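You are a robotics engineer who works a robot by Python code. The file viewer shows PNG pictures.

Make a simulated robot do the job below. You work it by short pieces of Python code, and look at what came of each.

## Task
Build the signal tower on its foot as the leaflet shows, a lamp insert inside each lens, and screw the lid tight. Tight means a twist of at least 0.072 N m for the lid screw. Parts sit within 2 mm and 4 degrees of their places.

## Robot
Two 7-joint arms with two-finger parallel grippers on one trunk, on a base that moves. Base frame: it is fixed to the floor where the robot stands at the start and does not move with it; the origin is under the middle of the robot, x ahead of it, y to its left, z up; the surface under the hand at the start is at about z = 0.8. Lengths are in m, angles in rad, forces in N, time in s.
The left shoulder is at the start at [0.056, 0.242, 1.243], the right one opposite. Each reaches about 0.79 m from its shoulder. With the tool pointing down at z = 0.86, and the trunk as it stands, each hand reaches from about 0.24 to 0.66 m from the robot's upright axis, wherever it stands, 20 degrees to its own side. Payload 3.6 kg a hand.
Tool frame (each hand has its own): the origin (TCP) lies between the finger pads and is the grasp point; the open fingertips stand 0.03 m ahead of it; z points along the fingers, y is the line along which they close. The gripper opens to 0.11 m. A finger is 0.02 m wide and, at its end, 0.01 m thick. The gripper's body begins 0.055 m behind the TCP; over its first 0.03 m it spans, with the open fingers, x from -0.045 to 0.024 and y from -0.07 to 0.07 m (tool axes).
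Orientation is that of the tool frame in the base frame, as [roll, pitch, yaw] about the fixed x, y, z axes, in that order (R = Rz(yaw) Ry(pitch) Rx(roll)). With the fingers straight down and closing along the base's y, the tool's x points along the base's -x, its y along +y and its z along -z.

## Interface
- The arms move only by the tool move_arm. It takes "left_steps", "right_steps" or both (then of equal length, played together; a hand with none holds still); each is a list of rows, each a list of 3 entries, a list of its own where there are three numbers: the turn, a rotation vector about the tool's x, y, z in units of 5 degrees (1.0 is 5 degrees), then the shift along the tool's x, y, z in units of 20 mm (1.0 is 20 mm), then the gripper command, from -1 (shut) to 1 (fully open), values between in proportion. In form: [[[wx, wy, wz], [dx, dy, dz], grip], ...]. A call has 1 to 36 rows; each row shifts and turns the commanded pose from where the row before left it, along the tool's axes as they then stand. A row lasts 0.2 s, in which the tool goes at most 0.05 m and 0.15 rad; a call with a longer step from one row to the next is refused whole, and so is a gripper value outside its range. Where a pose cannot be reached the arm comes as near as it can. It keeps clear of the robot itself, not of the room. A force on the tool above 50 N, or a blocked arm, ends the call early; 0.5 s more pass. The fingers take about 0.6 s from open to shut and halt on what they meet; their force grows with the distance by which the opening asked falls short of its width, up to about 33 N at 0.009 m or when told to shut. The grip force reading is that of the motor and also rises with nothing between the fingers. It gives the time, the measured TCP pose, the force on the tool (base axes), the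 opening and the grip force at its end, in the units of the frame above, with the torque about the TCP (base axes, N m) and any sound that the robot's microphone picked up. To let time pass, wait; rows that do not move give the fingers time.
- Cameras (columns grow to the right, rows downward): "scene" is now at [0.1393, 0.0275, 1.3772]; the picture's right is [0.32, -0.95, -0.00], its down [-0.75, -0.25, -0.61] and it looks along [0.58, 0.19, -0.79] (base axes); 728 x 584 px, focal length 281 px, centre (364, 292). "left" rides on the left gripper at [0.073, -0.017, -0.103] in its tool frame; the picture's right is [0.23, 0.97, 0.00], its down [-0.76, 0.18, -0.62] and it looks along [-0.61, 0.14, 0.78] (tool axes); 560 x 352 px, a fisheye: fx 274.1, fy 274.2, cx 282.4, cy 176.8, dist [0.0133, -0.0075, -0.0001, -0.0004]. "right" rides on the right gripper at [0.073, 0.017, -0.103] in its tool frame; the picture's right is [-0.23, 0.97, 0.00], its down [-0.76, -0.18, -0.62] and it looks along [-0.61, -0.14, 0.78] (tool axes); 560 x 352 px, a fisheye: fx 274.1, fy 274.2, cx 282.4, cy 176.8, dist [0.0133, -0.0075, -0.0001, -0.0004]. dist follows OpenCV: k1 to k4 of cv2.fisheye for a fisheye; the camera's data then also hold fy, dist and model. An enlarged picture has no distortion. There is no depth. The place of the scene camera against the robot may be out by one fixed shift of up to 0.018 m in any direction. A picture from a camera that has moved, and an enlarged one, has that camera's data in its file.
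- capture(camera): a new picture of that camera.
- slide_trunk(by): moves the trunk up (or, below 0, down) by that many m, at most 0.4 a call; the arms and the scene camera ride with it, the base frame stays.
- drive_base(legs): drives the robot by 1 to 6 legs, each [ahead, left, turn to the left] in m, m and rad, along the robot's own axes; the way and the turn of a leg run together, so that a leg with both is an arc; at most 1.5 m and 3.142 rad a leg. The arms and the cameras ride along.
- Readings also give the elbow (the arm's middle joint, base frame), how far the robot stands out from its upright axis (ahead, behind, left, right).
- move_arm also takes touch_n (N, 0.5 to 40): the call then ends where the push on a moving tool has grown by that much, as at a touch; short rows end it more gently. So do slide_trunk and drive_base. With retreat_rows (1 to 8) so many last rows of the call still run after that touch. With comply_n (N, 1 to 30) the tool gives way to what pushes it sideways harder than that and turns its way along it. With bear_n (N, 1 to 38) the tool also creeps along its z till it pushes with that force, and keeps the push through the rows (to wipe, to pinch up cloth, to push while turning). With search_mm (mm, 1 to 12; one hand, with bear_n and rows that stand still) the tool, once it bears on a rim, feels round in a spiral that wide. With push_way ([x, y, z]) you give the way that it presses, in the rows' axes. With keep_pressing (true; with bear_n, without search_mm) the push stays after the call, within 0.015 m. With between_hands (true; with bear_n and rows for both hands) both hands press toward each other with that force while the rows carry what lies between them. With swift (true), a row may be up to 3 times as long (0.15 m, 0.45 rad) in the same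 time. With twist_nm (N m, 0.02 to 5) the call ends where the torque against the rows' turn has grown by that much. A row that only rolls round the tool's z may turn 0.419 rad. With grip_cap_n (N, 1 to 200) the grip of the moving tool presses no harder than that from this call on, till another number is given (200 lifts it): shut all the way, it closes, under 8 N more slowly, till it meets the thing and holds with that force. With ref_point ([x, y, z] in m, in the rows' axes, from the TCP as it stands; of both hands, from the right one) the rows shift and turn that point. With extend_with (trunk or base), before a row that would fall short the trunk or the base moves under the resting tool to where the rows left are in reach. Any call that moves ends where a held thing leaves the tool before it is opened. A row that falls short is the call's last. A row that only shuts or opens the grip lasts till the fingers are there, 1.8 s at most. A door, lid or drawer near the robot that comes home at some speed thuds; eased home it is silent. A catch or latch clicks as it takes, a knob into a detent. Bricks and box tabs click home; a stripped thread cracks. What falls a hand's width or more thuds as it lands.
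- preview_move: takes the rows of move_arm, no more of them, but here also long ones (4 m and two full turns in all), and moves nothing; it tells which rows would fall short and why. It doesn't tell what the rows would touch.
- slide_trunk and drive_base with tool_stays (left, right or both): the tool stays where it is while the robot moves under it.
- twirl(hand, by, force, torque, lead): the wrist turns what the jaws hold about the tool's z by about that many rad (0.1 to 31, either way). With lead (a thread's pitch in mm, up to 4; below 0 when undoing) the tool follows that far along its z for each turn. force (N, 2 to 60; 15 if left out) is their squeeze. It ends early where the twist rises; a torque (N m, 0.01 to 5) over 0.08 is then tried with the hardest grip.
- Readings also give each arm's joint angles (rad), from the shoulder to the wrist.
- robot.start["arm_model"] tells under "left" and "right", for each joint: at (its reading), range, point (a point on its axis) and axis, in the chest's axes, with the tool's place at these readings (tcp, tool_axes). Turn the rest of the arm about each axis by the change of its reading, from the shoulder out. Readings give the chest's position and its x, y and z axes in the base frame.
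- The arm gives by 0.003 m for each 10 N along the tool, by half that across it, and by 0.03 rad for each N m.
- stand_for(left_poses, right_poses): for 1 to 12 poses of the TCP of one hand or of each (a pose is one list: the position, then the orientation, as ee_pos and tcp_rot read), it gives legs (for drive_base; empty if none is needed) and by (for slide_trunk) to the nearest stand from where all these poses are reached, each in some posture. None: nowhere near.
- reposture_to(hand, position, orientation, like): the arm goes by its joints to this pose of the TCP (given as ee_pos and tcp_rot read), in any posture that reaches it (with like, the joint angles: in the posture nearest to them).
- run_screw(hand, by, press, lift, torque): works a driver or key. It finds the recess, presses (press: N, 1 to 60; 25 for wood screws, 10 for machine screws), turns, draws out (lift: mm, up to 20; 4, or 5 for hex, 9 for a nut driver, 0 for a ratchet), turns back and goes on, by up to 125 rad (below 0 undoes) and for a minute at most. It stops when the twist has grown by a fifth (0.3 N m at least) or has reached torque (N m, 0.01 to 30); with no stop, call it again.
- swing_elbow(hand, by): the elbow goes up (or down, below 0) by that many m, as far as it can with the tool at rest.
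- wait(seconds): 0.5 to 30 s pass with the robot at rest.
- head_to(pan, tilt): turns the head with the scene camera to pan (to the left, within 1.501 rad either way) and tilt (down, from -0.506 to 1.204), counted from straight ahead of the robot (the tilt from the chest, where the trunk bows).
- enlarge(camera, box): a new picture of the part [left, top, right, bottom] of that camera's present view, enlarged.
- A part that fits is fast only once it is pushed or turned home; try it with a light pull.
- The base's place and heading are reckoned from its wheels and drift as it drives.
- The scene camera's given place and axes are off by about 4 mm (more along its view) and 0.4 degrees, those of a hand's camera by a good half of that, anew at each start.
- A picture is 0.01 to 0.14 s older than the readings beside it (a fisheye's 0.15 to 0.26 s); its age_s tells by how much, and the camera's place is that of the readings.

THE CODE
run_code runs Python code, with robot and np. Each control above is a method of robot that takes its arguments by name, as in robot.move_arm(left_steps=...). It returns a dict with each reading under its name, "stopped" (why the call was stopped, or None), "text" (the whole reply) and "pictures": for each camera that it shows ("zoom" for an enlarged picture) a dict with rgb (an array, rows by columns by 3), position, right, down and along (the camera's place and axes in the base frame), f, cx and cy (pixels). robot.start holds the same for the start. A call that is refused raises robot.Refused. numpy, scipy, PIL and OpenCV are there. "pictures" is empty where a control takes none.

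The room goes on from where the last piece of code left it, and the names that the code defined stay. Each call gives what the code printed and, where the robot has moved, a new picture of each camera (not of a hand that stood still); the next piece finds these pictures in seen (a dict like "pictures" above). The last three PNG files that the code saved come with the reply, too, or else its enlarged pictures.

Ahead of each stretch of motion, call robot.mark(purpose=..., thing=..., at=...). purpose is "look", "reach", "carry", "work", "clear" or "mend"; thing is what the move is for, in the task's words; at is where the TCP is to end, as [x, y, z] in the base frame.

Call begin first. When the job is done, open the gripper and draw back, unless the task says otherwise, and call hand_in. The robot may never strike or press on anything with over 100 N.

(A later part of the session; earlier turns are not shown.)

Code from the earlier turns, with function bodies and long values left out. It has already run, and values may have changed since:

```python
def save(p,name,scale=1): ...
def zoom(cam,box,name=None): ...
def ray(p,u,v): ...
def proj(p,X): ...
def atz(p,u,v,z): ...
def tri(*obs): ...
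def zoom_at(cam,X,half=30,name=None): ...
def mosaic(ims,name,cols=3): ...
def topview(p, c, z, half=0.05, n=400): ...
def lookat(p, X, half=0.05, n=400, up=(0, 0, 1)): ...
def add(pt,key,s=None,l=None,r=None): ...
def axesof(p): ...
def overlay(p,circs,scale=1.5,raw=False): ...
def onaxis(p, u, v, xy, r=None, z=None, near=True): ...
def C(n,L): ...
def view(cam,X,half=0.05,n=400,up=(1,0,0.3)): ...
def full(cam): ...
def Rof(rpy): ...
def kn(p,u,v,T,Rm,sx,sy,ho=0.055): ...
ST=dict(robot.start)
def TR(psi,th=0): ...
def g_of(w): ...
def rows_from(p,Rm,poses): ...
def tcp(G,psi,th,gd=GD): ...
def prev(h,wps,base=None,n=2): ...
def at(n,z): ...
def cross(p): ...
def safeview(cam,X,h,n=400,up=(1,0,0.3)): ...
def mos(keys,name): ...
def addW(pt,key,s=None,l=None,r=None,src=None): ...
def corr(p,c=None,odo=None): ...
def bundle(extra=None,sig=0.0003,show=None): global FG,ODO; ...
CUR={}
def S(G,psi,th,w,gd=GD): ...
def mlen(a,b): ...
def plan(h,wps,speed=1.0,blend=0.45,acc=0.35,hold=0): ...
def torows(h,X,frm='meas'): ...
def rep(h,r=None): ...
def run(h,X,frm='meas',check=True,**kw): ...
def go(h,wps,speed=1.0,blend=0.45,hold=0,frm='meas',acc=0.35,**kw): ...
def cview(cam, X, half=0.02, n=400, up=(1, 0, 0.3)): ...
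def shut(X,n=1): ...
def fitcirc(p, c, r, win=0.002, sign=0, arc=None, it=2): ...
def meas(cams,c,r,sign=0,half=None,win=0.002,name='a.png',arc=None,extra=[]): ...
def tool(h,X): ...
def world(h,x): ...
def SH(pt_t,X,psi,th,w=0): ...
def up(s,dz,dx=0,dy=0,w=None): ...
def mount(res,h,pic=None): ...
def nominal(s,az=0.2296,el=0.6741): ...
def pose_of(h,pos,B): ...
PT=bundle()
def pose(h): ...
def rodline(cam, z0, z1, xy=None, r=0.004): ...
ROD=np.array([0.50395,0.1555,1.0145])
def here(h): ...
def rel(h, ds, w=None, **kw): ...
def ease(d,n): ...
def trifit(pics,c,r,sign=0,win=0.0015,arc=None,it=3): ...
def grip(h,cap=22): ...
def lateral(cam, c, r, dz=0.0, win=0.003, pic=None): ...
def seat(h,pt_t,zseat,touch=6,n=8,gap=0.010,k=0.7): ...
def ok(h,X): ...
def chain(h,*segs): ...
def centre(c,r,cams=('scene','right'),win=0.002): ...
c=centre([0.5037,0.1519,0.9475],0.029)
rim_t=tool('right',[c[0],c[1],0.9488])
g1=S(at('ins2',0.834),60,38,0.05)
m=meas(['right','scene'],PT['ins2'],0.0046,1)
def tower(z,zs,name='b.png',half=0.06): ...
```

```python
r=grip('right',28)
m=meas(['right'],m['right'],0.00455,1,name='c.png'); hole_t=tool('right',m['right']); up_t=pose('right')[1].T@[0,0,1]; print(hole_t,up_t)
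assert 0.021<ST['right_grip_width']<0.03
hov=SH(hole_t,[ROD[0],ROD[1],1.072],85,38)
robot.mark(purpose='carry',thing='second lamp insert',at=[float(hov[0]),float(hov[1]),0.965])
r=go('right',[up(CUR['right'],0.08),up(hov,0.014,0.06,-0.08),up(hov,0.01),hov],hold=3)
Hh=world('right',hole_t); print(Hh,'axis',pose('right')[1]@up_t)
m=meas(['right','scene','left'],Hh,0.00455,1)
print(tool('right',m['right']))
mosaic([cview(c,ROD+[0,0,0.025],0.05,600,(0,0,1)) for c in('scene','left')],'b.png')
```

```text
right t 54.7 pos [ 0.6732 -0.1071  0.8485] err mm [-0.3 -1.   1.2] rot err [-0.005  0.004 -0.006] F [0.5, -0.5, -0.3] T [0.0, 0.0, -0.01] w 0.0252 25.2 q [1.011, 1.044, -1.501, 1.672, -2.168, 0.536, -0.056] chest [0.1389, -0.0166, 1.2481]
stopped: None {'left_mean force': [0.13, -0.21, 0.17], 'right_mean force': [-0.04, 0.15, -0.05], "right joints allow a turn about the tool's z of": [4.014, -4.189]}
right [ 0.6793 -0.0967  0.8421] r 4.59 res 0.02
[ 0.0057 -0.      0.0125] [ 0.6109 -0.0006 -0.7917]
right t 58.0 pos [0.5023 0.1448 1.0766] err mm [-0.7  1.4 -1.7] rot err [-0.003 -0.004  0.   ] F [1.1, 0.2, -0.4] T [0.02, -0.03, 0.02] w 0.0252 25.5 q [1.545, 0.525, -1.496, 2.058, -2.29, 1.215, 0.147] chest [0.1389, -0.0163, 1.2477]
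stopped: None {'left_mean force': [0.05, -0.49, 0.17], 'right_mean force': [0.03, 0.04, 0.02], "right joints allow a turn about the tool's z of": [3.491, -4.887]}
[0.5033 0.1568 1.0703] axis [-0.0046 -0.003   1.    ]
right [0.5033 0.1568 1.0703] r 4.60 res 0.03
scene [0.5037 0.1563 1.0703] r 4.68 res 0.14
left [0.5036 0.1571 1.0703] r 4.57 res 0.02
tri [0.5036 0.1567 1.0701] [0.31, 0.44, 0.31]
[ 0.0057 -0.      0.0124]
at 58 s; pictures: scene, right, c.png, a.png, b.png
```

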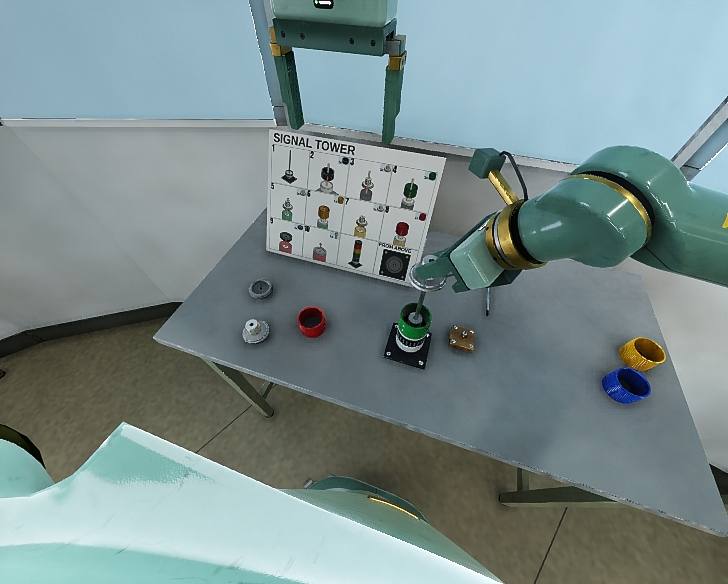

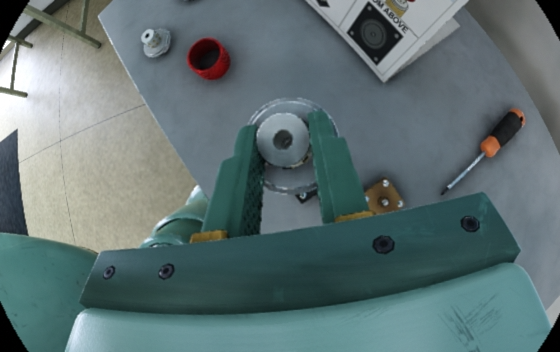

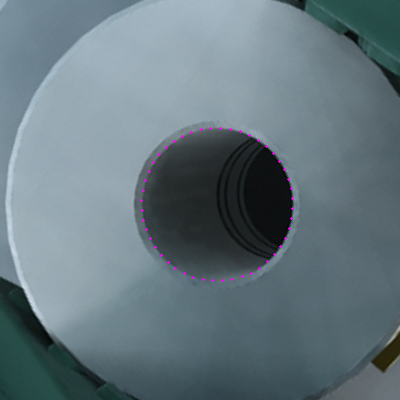

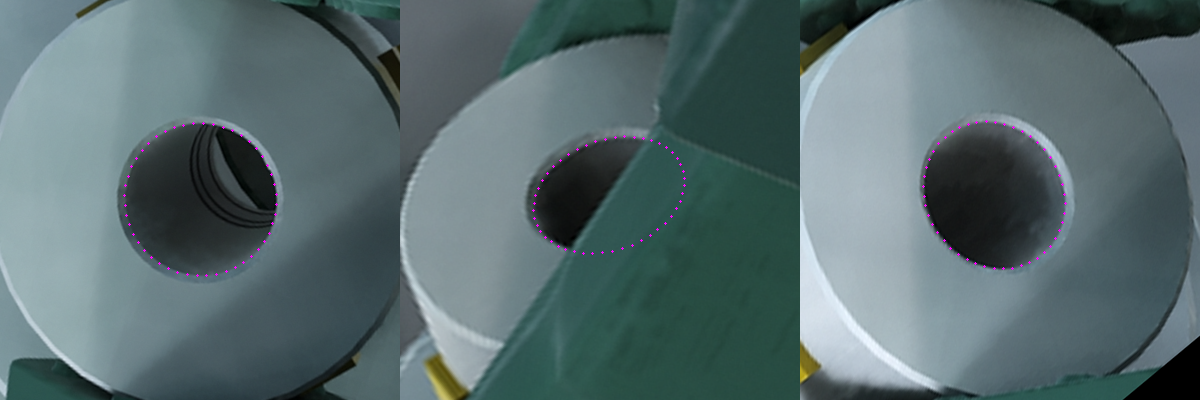

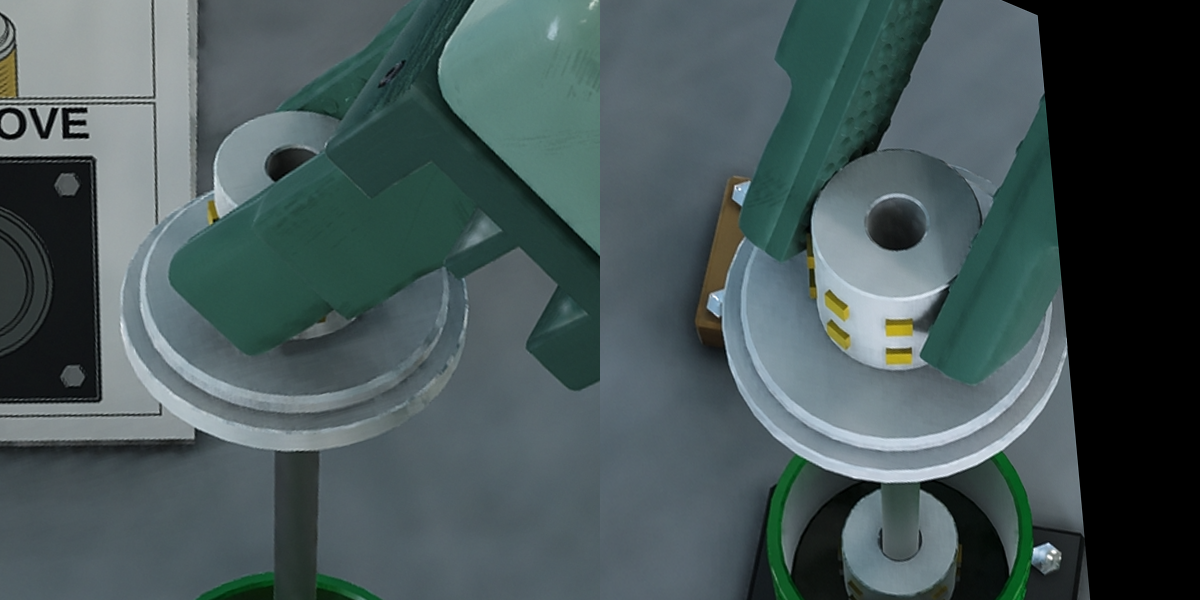

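```python
hole_t=tool('right',[0.5037,0.1567,1.0703])
r=rel('right',[[0.0001,-0.001,-0.004],[0,0,-0.005],[0,0,-0.004],[0,0,-0.003],[0,0,-0.002],[0,0,-0.002],[0,0,-0.003],[0,0,-0.004],[0,0,-0.005],[0,0,-0.005]],touch_n=4)
print(world('right',hole_t))
if r['stopped'] is None:
    r=seat('right',hole_t,0.9595,n=6)
tower(0.92,[0.9285])
```

```text
right t 60.4 pos [0.5036 0.1431 1.0396] err mm [ 1.2 -0.7 -0. ] rot err [-0.003 -0.004  0.002] F [-1.6, -0.4, 0.8] T [-0.04, 0.05, 0.01] w 0.0252 25.3 q [1.47, 0.529, -1.532, 2.04, -2.358, 1.161, 0.157] chest [0.1388, -0.0164, 1.2477]
stopped: None {"right joints allow a turn about the tool's z of": [3.491, -4.887]}
[0.505  0.155  1.0333]
right t 61.9 pos [0.5036 0.144  0.9768] err mm [0.8 0.6 1. ] rot err [-0.001 -0.005  0.   ] F [0.6, 0.2, -0.4] T [0.0, 0.0, 0.0] w 0.0252 25.4 q [1.337, 0.52, -1.588, 1.983, -2.478, 1.066, 0.173] chest [0.139, -0.0163, 1.2477]
stopped: None {"right joints allow a turn about the tool's z of": [3.491, -4.538]}
[0.5051 0.156  0.9705]
right t 63.9 pos [0.503  0.1439 0.966 ] err mm [0.1 0.2 9.2] rot err [-0.003 -0.005  0.   ] F [1.7, 1.5, -0.1] T [0.0, 0.01, -0.04] w 0.0252 25.2 q [1.314, 0.517, -1.595, 1.972, -2.498, 1.054, 0.176] chest [0.1391, -0.0162, 1.2477]
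stopped: stopped in row 7 (right hand): the force on the tool changed by as much as was asked; the commanded pose now lies on the row's line, as far along as the tool got {"right joints allow a turn about the tool's z of": [3.491, -4.538], 'stopped in row 7 (right hand)': "the force on the tool changed by as much as was asked; the commanded pose now lies on the row's line, as far along as the tool got"}
[0.5045 0.1558 0.9597]
at 64 s; pictures: scene, right, b.png
```

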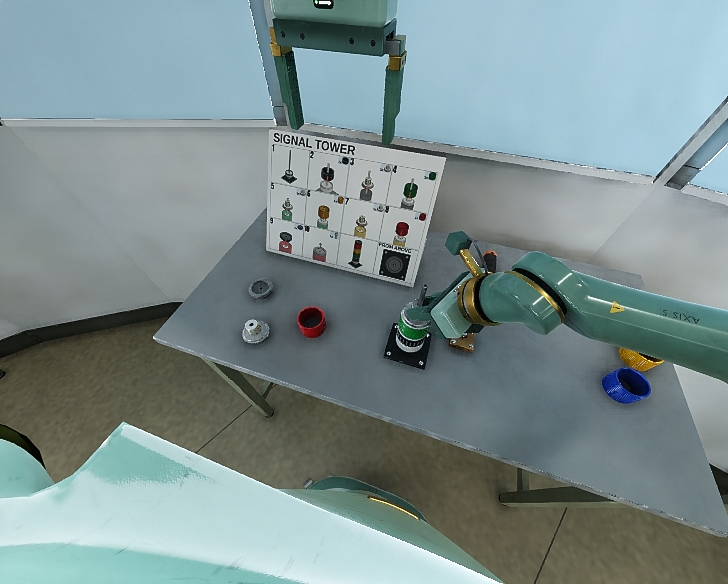

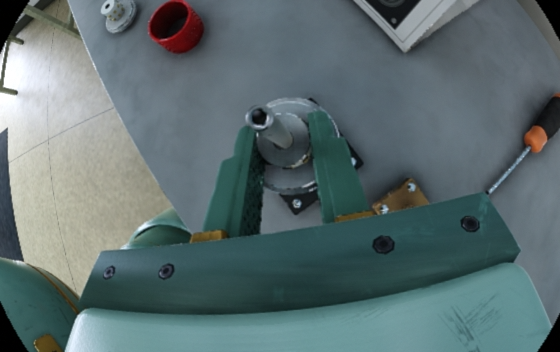

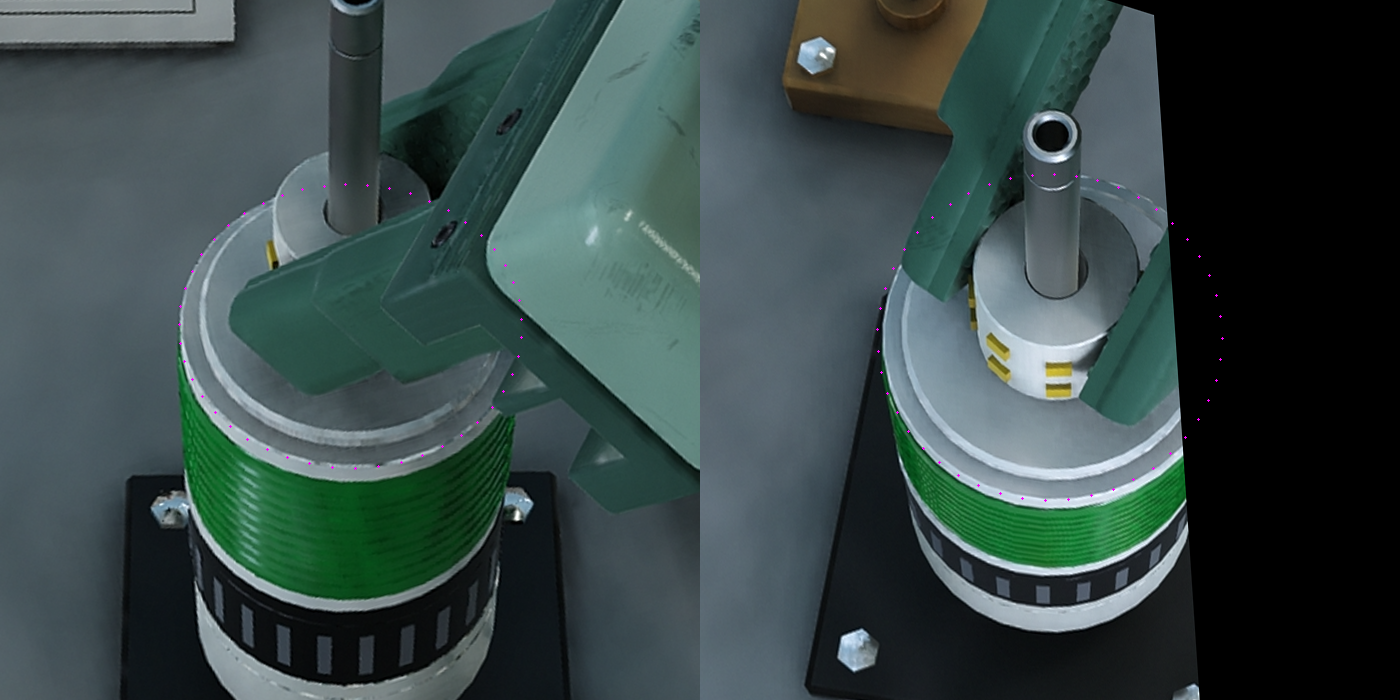

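```python
bl=meas(['scene'],atz(corr(full('scene')),632,381,0.842),0.0262,1,name='c.png')['scene']
g1=S(at('amber',0.829),38,34,0.08)
w=[up(CUR['right'],0.02,-0.005,-0.065),up(g1,0.075,-0.005,0),g1]
print(ok('right',chain('right',w)))
robot.mark(purpose='clear',thing='second lamp insert',at=list(map(float,w[0][:3])))
r=rel('right',[[0,0,0]],w=0.045); w[0][5]=0.045
robot.mark(purpose='reach',thing='amber lens',at=list(map(float,g1[:3])))
r=go('right',w,hold=3)
m=meas(['right'],PT['amber'],0.0262,1,win=0.003); print(tool('right',m['right']))
tower(0.92,[0.9285])
```

```text
scene [ 0.697  -0.2237  0.842 ] r 25.95 res 0.06
every row is in reach
right t 64.6 pos [0.5004 0.141  0.9672] err mm [-2.6 -2.9  1.2] rot err [-0.004 -0.002  0.   ] F [-0.8, -0.6, 0.0] T [-0.01, -0.01, -0.01] w 0.0449 0.0 q [1.314, 0.518, -1.595, 1.976, -2.501, 1.056, 0.178] chest [0.139, -0.0164, 1.2477]
stopped: None {'left_mean force': [-0.01, -0.27, 0.08], 'right_mean force': [0.39, 0.65, -0.26], "right joints allow a turn about the tool's z of": [3.491, -4.538]}
right t 68.3 pos [ 0.7874 -0.2378  0.8383] err mm [ 0.7  3.3 -4. ] rot err [ 0.003  0.003 -0.001] F [0.1, 0.3, 0.3] T [0.0, 0.02, 0.01] w 0.0801 0.1 q [1.052, 1.026, -1.466, 1.197, -1.73, 0.548, -0.337] chest [0.1389, -0.0167, 1.2482]
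stopped: None {'left_mean force': [0.06, -0.11, 0.02], 'right_mean force': [0.49, -0.18, -0.01], "right joints allow a turn about the tool's z of": [3.316, -2.618]}
right [ 0.7921 -0.2345  0.842 ] r 25.92 res 0.03
[0.0068 0.0004 0.0001]
at 68 s; pictures: scene, right, c.png, a.png, b.png
```

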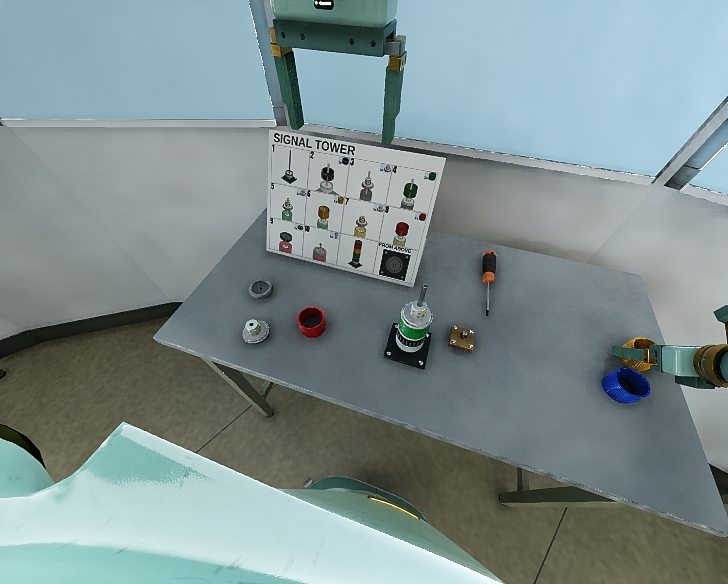

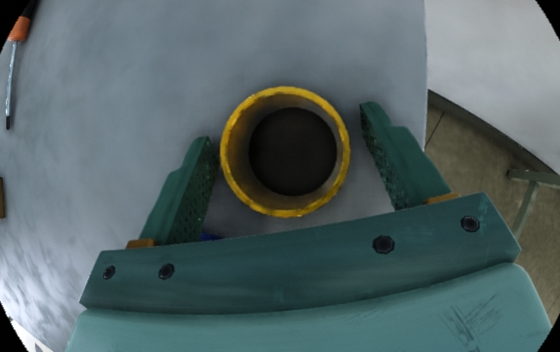

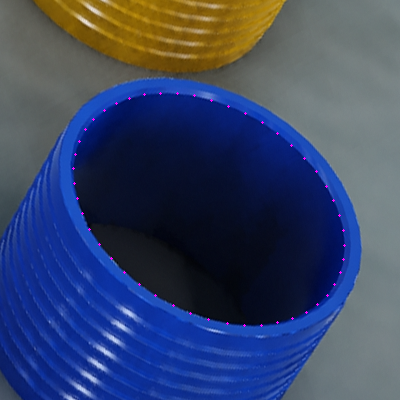

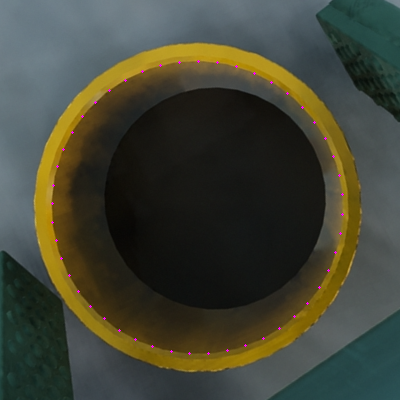

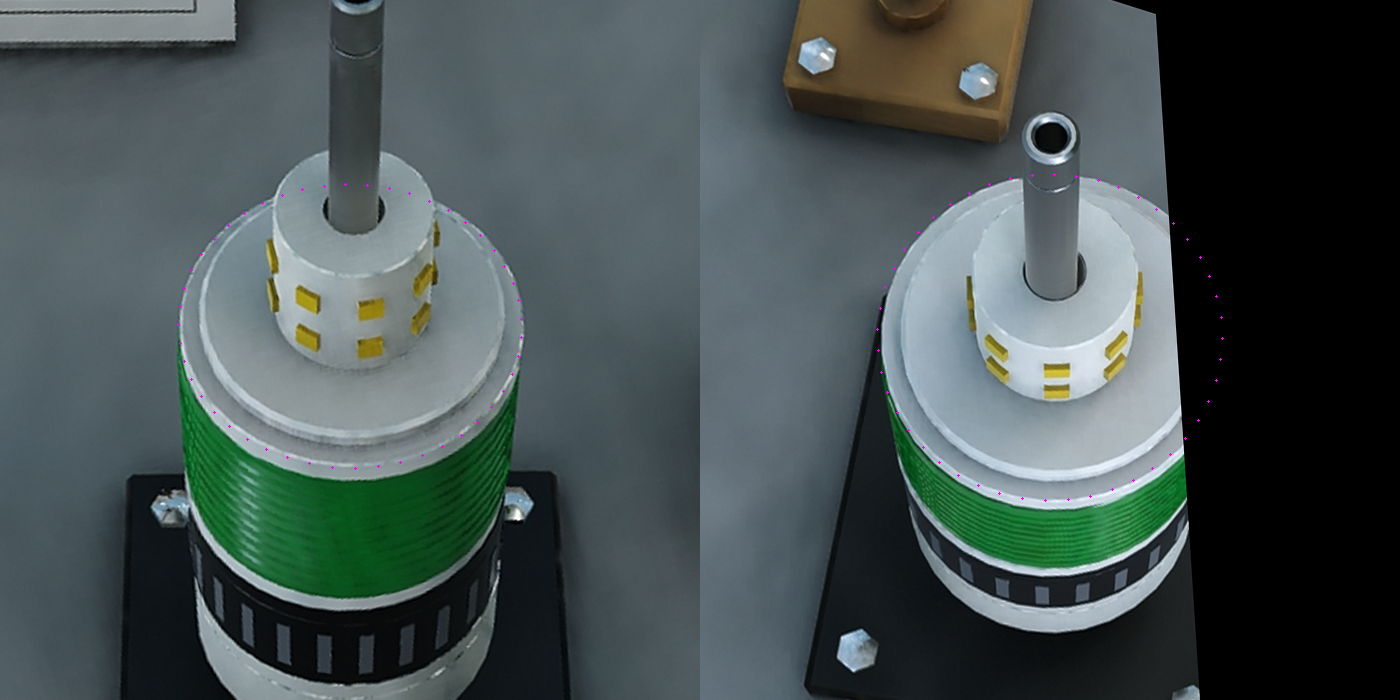

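```python
r=grip('right',28)
m=meas(['right'],m['right'],0.026,1,win=0.002,name=None); rim_t=tool('right',m['right']); up_t=pose('right')[1].T@[0,0,1]; print(rim_t,up_t)
assert 0.052<ST['right_grip_width']<0.062
hov=SH(rim_t,[ROD[0],ROD[1],1.085],88,34); low=SH(rim_t,[ROD[0],ROD[1],0.992],88,34)
robot.mark(purpose='carry',thing='amber lens',at=[float(hov[0]),float(hov[1]),0.965])
r=go('right',[up(CUR['right'],0.12),up(hov,0,0.07,-0.09),hov,low],hold=3)
Hh=world('right',rim_t); print(Hh,'axis',pose('right')[1]@up_t)
m=meas(['right','scene','left'],Hh,0.026,1)
print(tool('right',m['right']))
mr=meas(['right'],ROD-[0,0,0.0004],0.0023,1,half=0.007,win=0.0012,name='c.png')
tower(0.955,[])
```

```text
right t 69.3 pos [ 0.7896 -0.2369  0.8387] err mm [2.2 0.9 0.4] rot err [0.005 0.004 0.   ] F [-0.9, -0.1, -0.1] T [0.01, 0.0, -0.04] w 0.0568 24.8 q [1.052, 1.026, -1.464, 1.196, -1.726, 0.552, -0.344] chest [0.1389, -0.0167, 1.2482]
stopped: None {'left_mean force': [-0.35, -0.04, 0.31], 'right_mean force': [-0.09, -0.04, -0.28], "right joints allow a turn about the tool's z of": [3.316, -2.618]}
right [ 0.7935 -0.2336  0.842 ] r 26.09 res 0.03
[ 0.0061 -0.0002  0.0001] [ 0.5592 -0.0058 -0.829 ]
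right t 73.6 pos [0.5033 0.1506 0.9887] err mm [-0.7  0.1  0. ] rot err [-0.003 -0.006 -0.001] F [-0.2, -0.3, -0.9] T [0.0, -0.04, 0.02] w 0.0568 25.3 q [1.428, 0.476, -1.618, 1.941, -2.351, 1.112, 0.087] chest [0.1396, -0.0156, 1.248]
stopped: None {'left_mean force': [0.2, -0.04, 0.01], 'right_mean force': [-0.08, -0.12, -0.22], "right joints allow a turn about the tool's z of": [3.491, -4.712]}
[0.5033 0.1556 0.992 ] axis [-0.0119  0.0029  0.9999]
right [0.5033 0.1559 0.992 ] r 26.88 res 0.10
scene [0.5036 0.1551 0.992 ] r 25.77 res 0.25
left [0.5038 0.155  0.992 ] r 25.83 res 0.14
tri [0.5035 0.1554 0.9923] [0.56, 0.38, 0.3]
[ 0.0063 -0.0002  0.0002]
right [0.5049 0.1555 1.0141] r 1.97 res 0.15
at 74 s; pictures: scene, right, a.png, c.png, b.png
```

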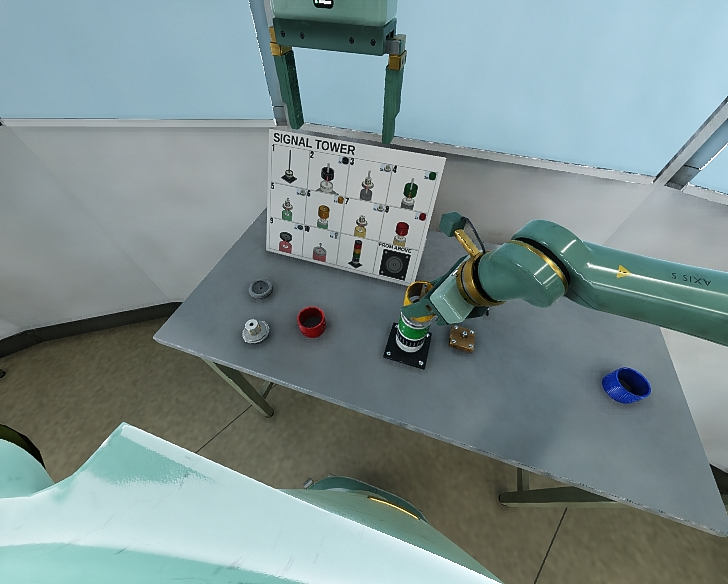

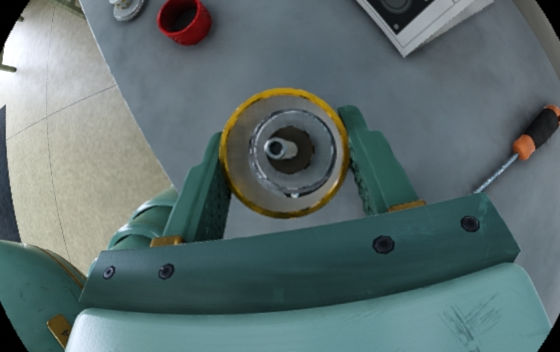

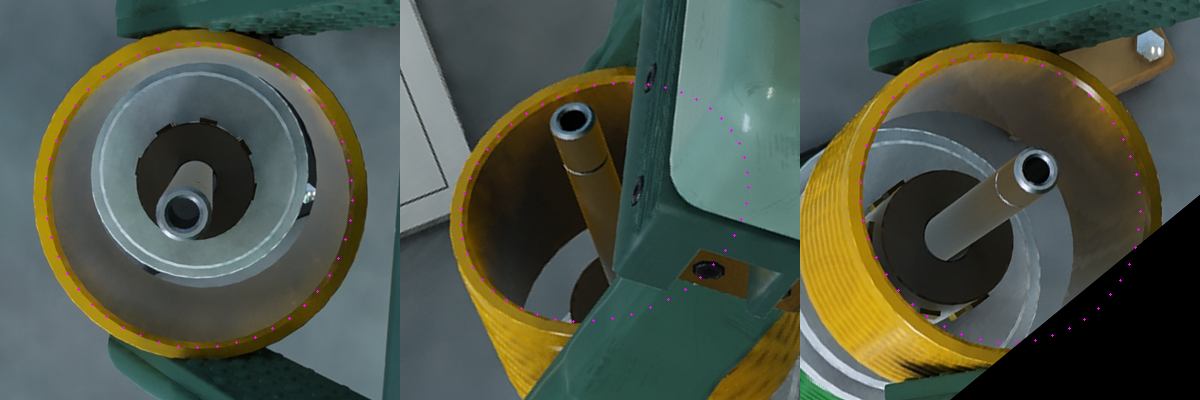

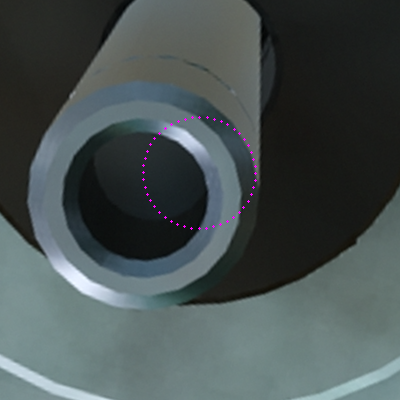

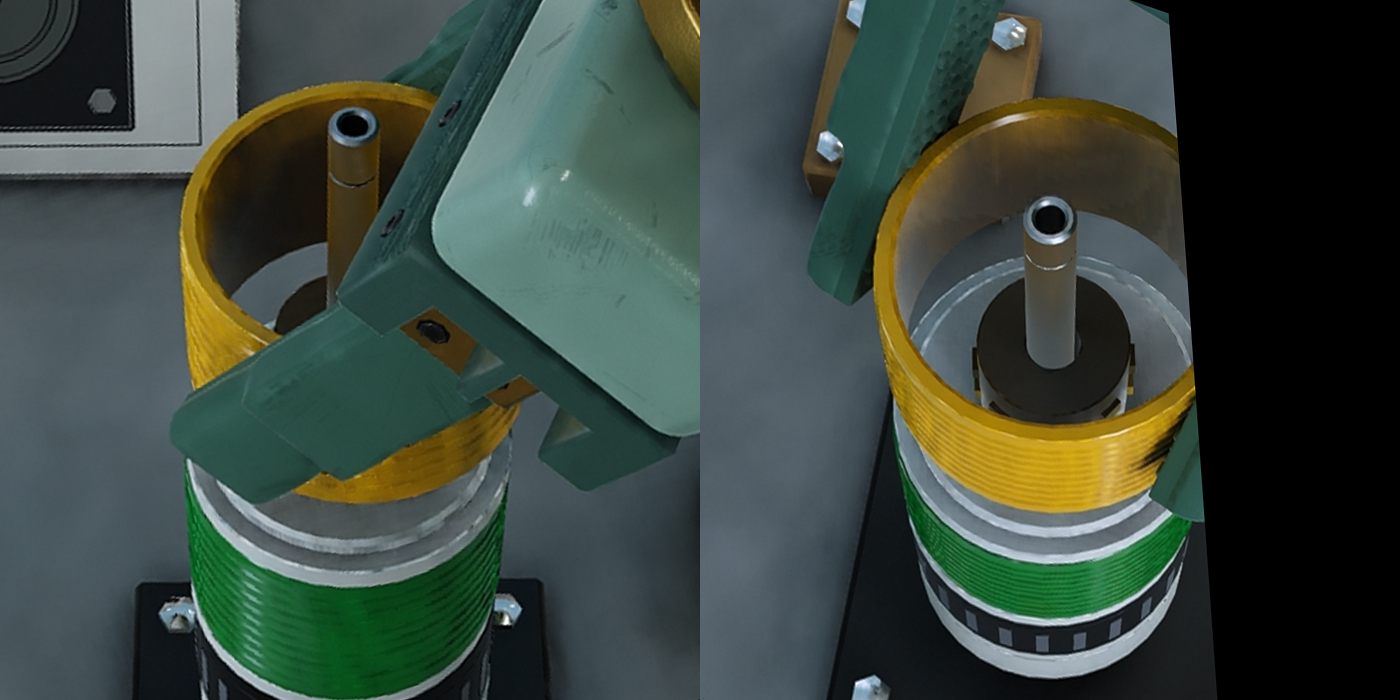

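```python
rim_t=tool('right',[ROD[0]-0.0006,ROD[1]-0.0017,0.992])
r=rel('right',[[0.0004,0.001,-0.004],[0.0002,0.0005,-0.005],[0,0,-0.004],[0,0,-0.003]]+[[0,0,-0.002]]*8,touch_n=6); print(world('right',rim_t))
tower(0.945,[0.9685])
```

```text
right t 76.1 pos [0.5032 0.1513 0.965 ] err mm [-0.8 -0.8  8.3] rot err [ 0.005 -0.005  0.001] F [0.4, 0.9, 1.3] T [0.02, 0.01, -0.05] w 0.0568 25.4 q [1.377, 0.469, -1.632, 1.909, -2.384, 1.072, 0.089] chest [0.1394, -0.0157, 1.248]
stopped: stopped in row 10 (right hand): the force on the tool changed by as much as was asked; the commanded pose now lies on the row's line, as far along as the tool got {"right joints allow a turn about the tool's z of": [3.491, -4.712], 'stopped in row 10 (right hand)': "the force on the tool changed by as much as was asked; the commanded pose now lies on the row's line, as far along as the tool got"}
[0.5032 0.1545 0.9683]
at 76 s; pictures: scene, right, b.png
```

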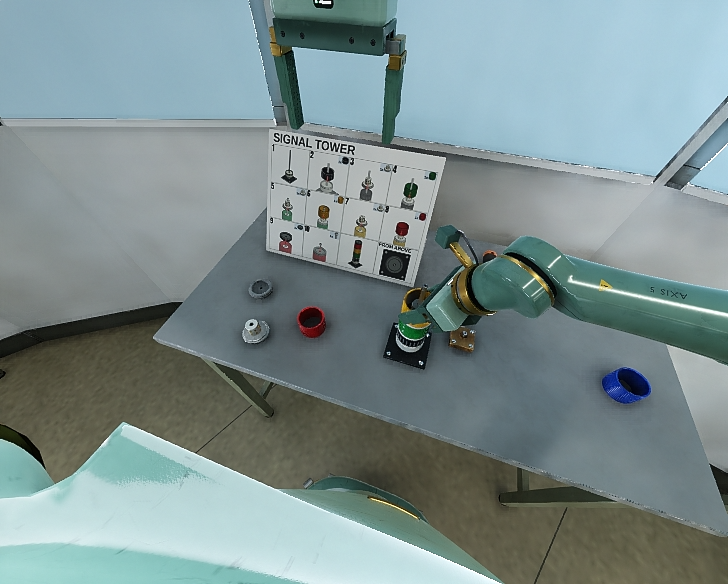

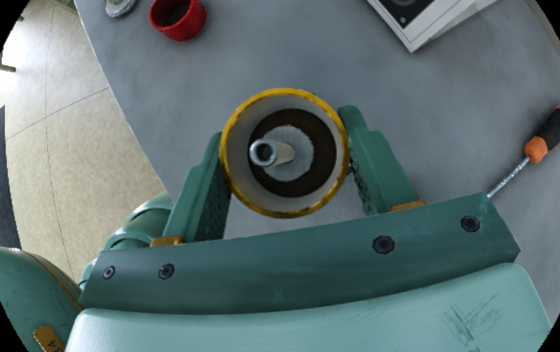

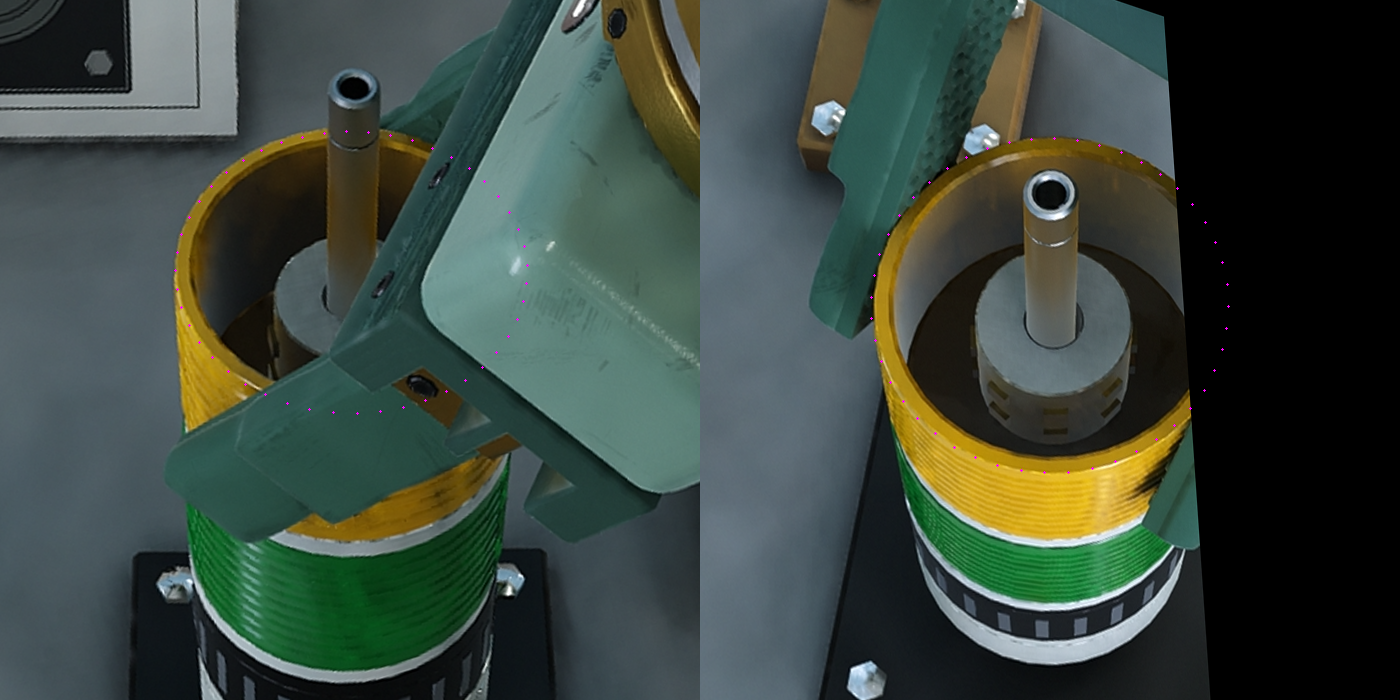

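```python
def run2(XL,XR,**kw):
    n=max(len(XL),len(XR)); pad=lambda X:np.vstack([X]+[X[-1:]]*(n-len(X)))
    a,b=torows('left',pad(XL)),torows('right',pad(XR))
    t=robot.preview_move(left_steps=a,right_steps=b)['text']
    if 'every row is in reach' not in t: print('PREVIEW',t); raise RuntimeError('not in reach')
    r=robot.move_arm(left_steps=a,right_steps=b,**kw); ST.update(r); CUR['left']=XL[-1].copy(); CUR['right']=XR[-1].copy(); rep('left'); rep('right',r); return r
park=np.array([0.555,-0.03,1.06,102,70,0.076])
robot.mark(purpose='clear',thing='amber lens',at=list(map(float,park[:3])))
r=rel('right',[[0,0,0]],w=0.076)
CUR['left']=here('left')
g1=S(at('ins3',0.833),201,0,0.052)
XL=plan('left',[up(g1,0.10,w=0.06),g1],hold=3)
XR=plan('right',[up(CUR['right'],0.04,0,-0.065),park],speed=0.8)
robot.mark(purpose='reach',thing='third lamp insert',at=list(map(float,g1[:3])))
r=run2(XL,XR)
m=meas(['left','scene'],PT['ins3'],0.0046,1,win=0.003); print(tool('left',m['left']))
def tower(z,zs,name='b.png',half=0.06,cams=('scene','right')):
    mosaic([overlay(cview(c,[ROD[0],ROD[1],z],half,700,(0,0,1)),[(*ROD[:2],k,0.029) for k in zs],1) for c in cams],name)
tower(0.93,[0.9685],half=0.1)
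```

```text
right t 76.7 pos [0.5022 0.1501 0.9648] err mm [-1.  -1.1 -0.2] rot err [ 0.003 -0.006  0.   ] F [-0.2, -0.1, 0.1] T [0.01, -0.01, -0.01] w 0.0759 0.1 q [1.375, 0.471, -1.632, 1.913, -2.388, 1.072, 0.091] chest [0.1396, -0.0156, 1.248]
stopped: None {'left_mean force': [0.16, -0.29, 0.2], 'right_mean force': [0.2, -0.16, 0.73], "right joints allow a turn about the tool's z of": [3.491, -4.712]}
left t 80.0 pos [0.3095 0.4327 0.8489] err mm [ 0.7 -1.1 -0.1] rot err [0.004 0.002 0.003] F [0.6, 0.1, -0.3] T [-0.01, 0.03, -0.01] w 0.0512 0.1 q [1.269, 1.232, -1.805, 1.972, 1.517, -1.265, 1.213] chest [0.1394, -0.0158, 1.248]
right t 80.0 pos [ 0.5558 -0.0311  1.0634] err mm [ 0.8 -1.1  3.4] rot err [ 0.    -0.    -0.005] F [-0.1, -0.4, -0.7] T [-0.02, 0.0, -0.01] w 0.0759 0.0 q [1.007, 1.213, -1.182, 2.032, -0.932, 0.744, -1.475] chest [0.1394, -0.0158, 1.248]
stopped: None {'left_mean force': [-0.05, -0.13, -0.16], 'right_mean force': [0.08, 0.06, 0.14], "left joints allow a turn about the tool's z of": [4.189, -1.745], "right joints allow a turn about the tool's z of": [5.236, -1.571]}
left [0.3088 0.4345 0.8418] r 4.53 res 0.02
scene [0.3079 0.4332 0.8418] r 4.53 res 0.09
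tri [0.3084 0.4341 0.8415] [0.65, 0.65]
[0.     0.002  0.0071]
at 80 s; pictures: scene, right, left, a.png, b.png
```

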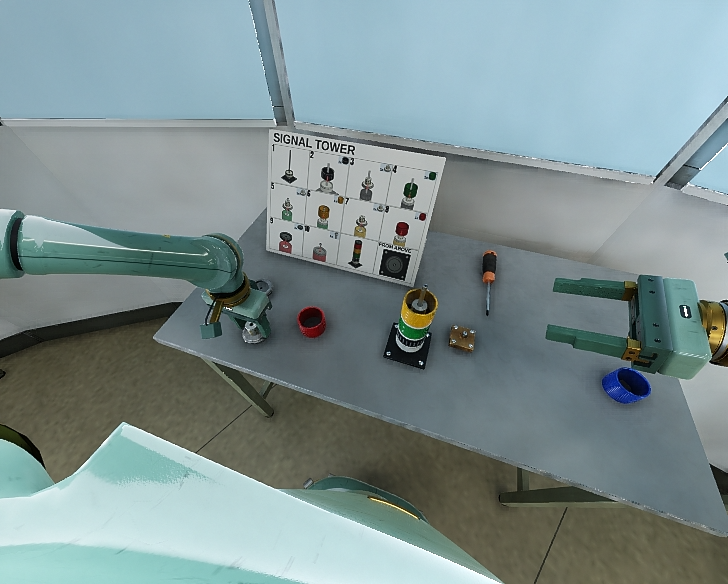

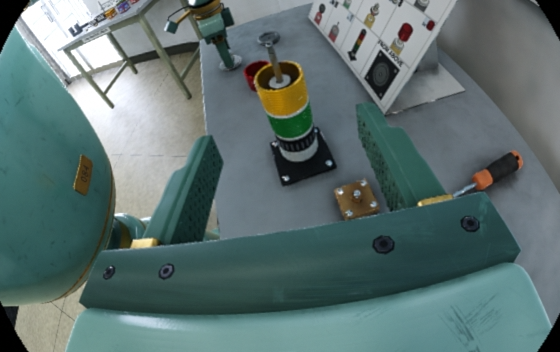

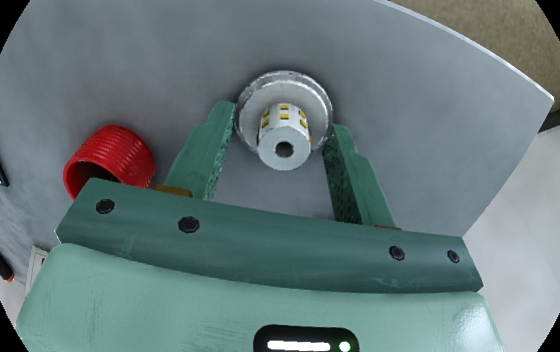

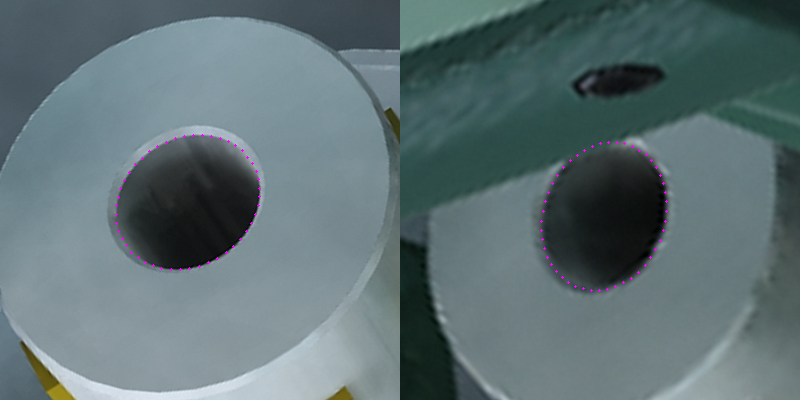

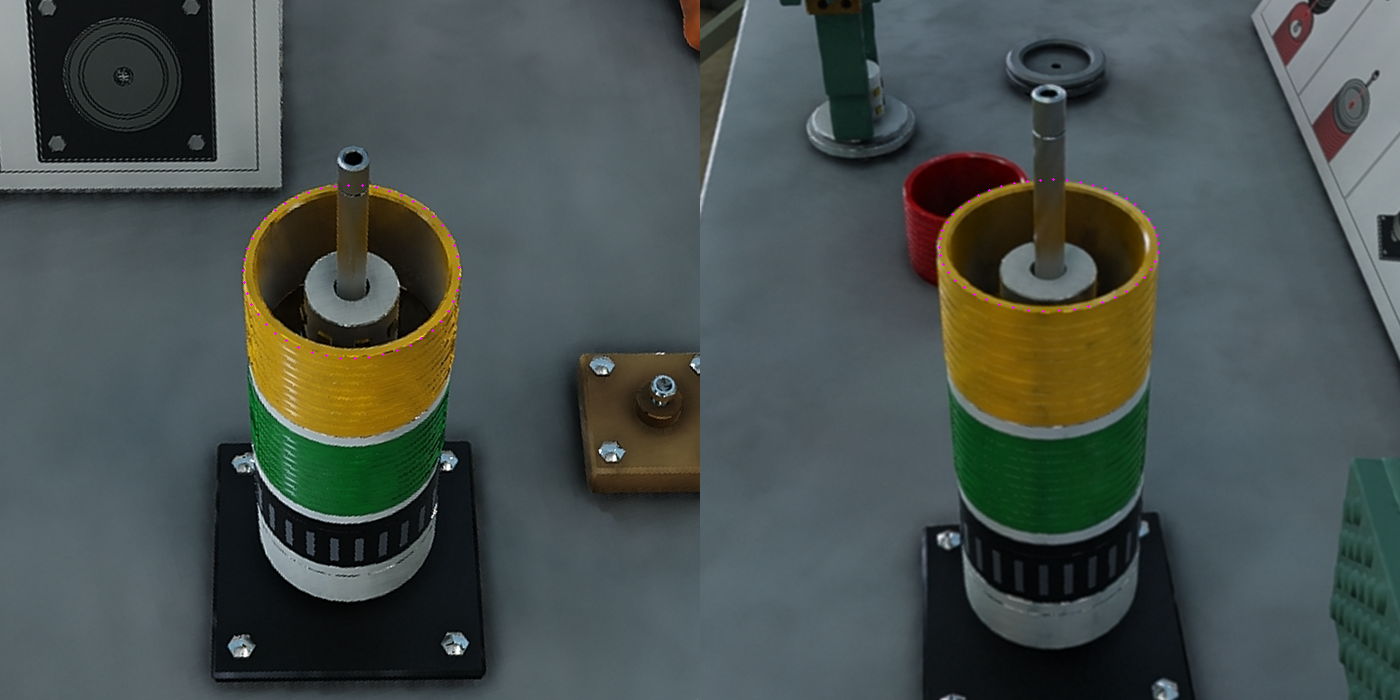

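```python
d=pose('left')[1]@[0,0.0015,0]
r=rel('left',[d,[0,0,0]],w=[0.042,0],grip_cap_n=28)
m=meas(['left'],world('left',[0,0,0.0071]),0.00455,1,name='c.png'); hole_t=tool('left',m['left']); up_t=pose('left')[1].T@[0,0,1]; print(hole_t,up_t)
assert 0.021<ST['left_grip_width']<0.03
hov=SH(hole_t,[ROD[0],ROD[1],1.073],195,0)
robot.mark(purpose='carry',thing='third lamp insert',at=[float(hov[0]),float(hov[1]),1.011])
r=go('left',[up(CUR['left'],0.11),up(hov,0.014,-0.06,0.085),up(hov,0.01),hov],hold=3)
Hh=world('left',hole_t); print(Hh,'axis',pose('left')[1]@up_t)
m=meas(['left'],Hh,0.00455,1); print(tool('left',m['left']))
c=centre(Hh-[0,0,0.0335],0.029); rodline('right',0.985,1.0); rodline('scene',0.968,0.985)
tower(1.02,[])
```

```text
left t 81.3 pos [0.3079 0.4346 0.8514] err mm [-1.1  0.6  2.4] rot err [0.004 0.001 0.003] F [-0.9, -1.0, 1.6] T [0.02, 0.01, 0.0] w 0.0251 25.8 q [1.269, 1.234, -1.803, 1.967, 1.522, -1.265, 1.203] chest [0.1393, -0.0158, 1.248]
stopped: None {"left joints allow a turn about the tool's z of": [4.189, -1.745]}
left [0.3077 0.4347 0.8443] r 4.51 res 0.02
[0.0002 0.0001 0.0071] [-0.0003  0.0039 -1.    ]
left t 84.8 pos [0.5021 0.1555 1.0782] err mm [-2.1  0.  -1.9] rot err [-0.001 -0.    -0.001] F [0.0, 0.0, -0.9] T [-0.02, 0.01, -0.02] w 0.0251 26.3 q [1.834, 0.304, -1.693, 1.719, 2.265, -1.777, 1.841] chest [0.1395, -0.0159, 1.2482]
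stopped: None {'left_mean force': [0.05, 0.05, -0.5], 'right_mean force': [0.23, 0.23, 0.05], "left joints allow a turn about the tool's z of": [5.411, -1.92]}
[0.5019 0.1555 1.0711] axis [-0.0011  0.0053  1.    ]
left [0.5019 0.1555 1.0711] r 4.52 res 0.01
[0.0002 0.0001 0.0071]
scene n [-0.3433  0.9392] offset from rod -0.38 mm, width 57.7
right n [-0.9492 -0.3148] offset from rod 0.77 mm, width 58.2
offset from rod mm [-0.6016 -0.6229]
right normal [-0.9515 -0.3077] [[-0.18  1.3   0.95 -0.33 -0.25 -0.28 -0.3 ]
 [ 8.05 11.1  10.3   7.85  7.9   7.85  7.9 ]]
scene normal [-0.3411  0.94  ] [[0.1  0.13 0.1  0.1  0.12 0.15 0.13]
 [7.7  7.95 8.   8.1  8.15 8.1  8.05]]
at 85 s; pictures: scene, left, c.png, a.png, b.png
```

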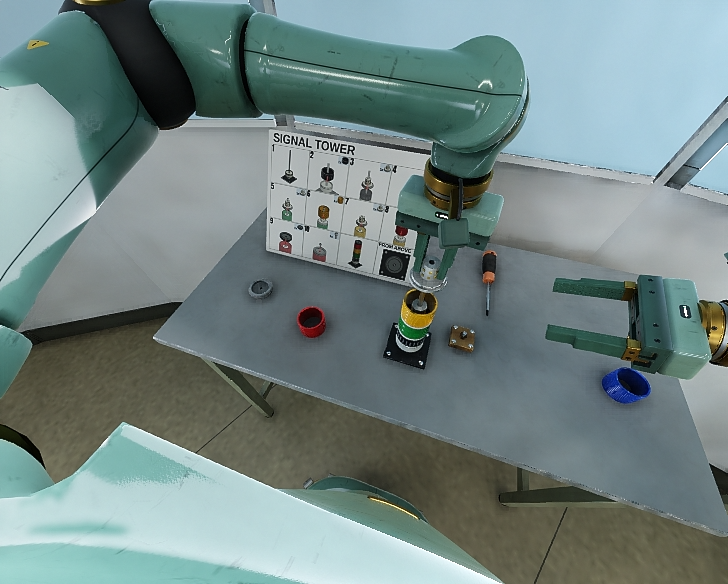

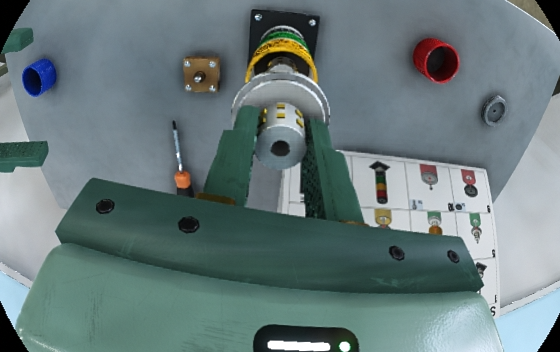

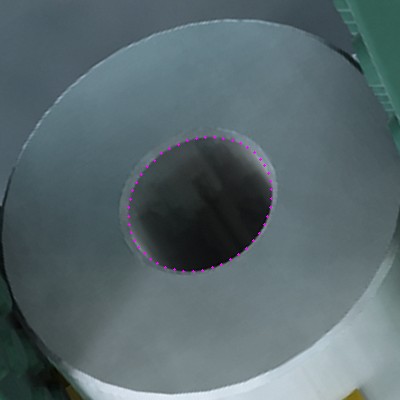

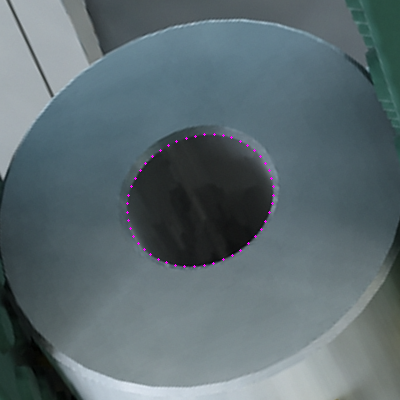

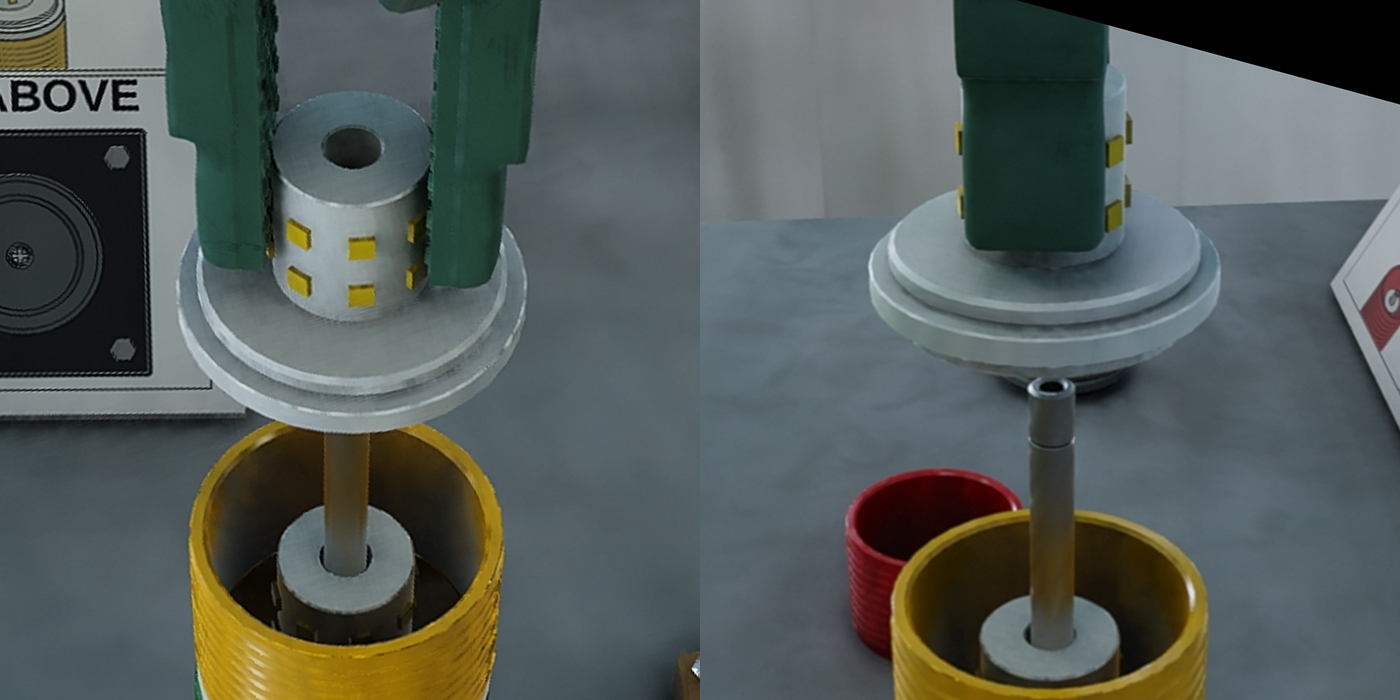

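```python
hole_t=tool('left',[ROD[0]-0.0008,ROD[1]-0.0008,1.0711])
r=rel('left',[[0.0007,0.0007,-0.004],[0,0,-0.005],[0,0,-0.004],[0,0,-0.003],[0,0,-0.002],[0,0,-0.002],[0,0,-0.003],[0,0,-0.004]]+[[0,0,-0.005]]*6+[[0,0,-0.003]]+[[0,0,-0.002]]*8,touch_n=5)
print(world('left',hole_t))
tower(0.97,[0.9725])
```

```text
left t 88.4 pos [0.5054 0.1572 1.0238] err mm [ 2.6  1.  21.6] rot err [-0.002 -0.001 -0.001] F [-2.0, -0.2, 0.1] T [0.02, 0.05, 0.01] w 0.0251 26.0 q [1.709, 0.298, -1.71, 1.707, 2.117, -1.726, 1.824] chest [0.1392, -0.0155, 1.2458]
stopped: stopped in row 15 (left hand): the force on the tool changed by as much as was asked; the commanded pose now lies on the row's line, as far along as the tool got {"left joints allow a turn about the tool's z of": [5.411, -1.92], 'stopped in row 15 (left hand)': "the force on the tool changed by as much as was asked; the commanded pose now lies on the row's line, as far along as the tool got"}
[0.5065 0.1564 1.0167]
at 88 s; pictures: scene, left, b.png
```

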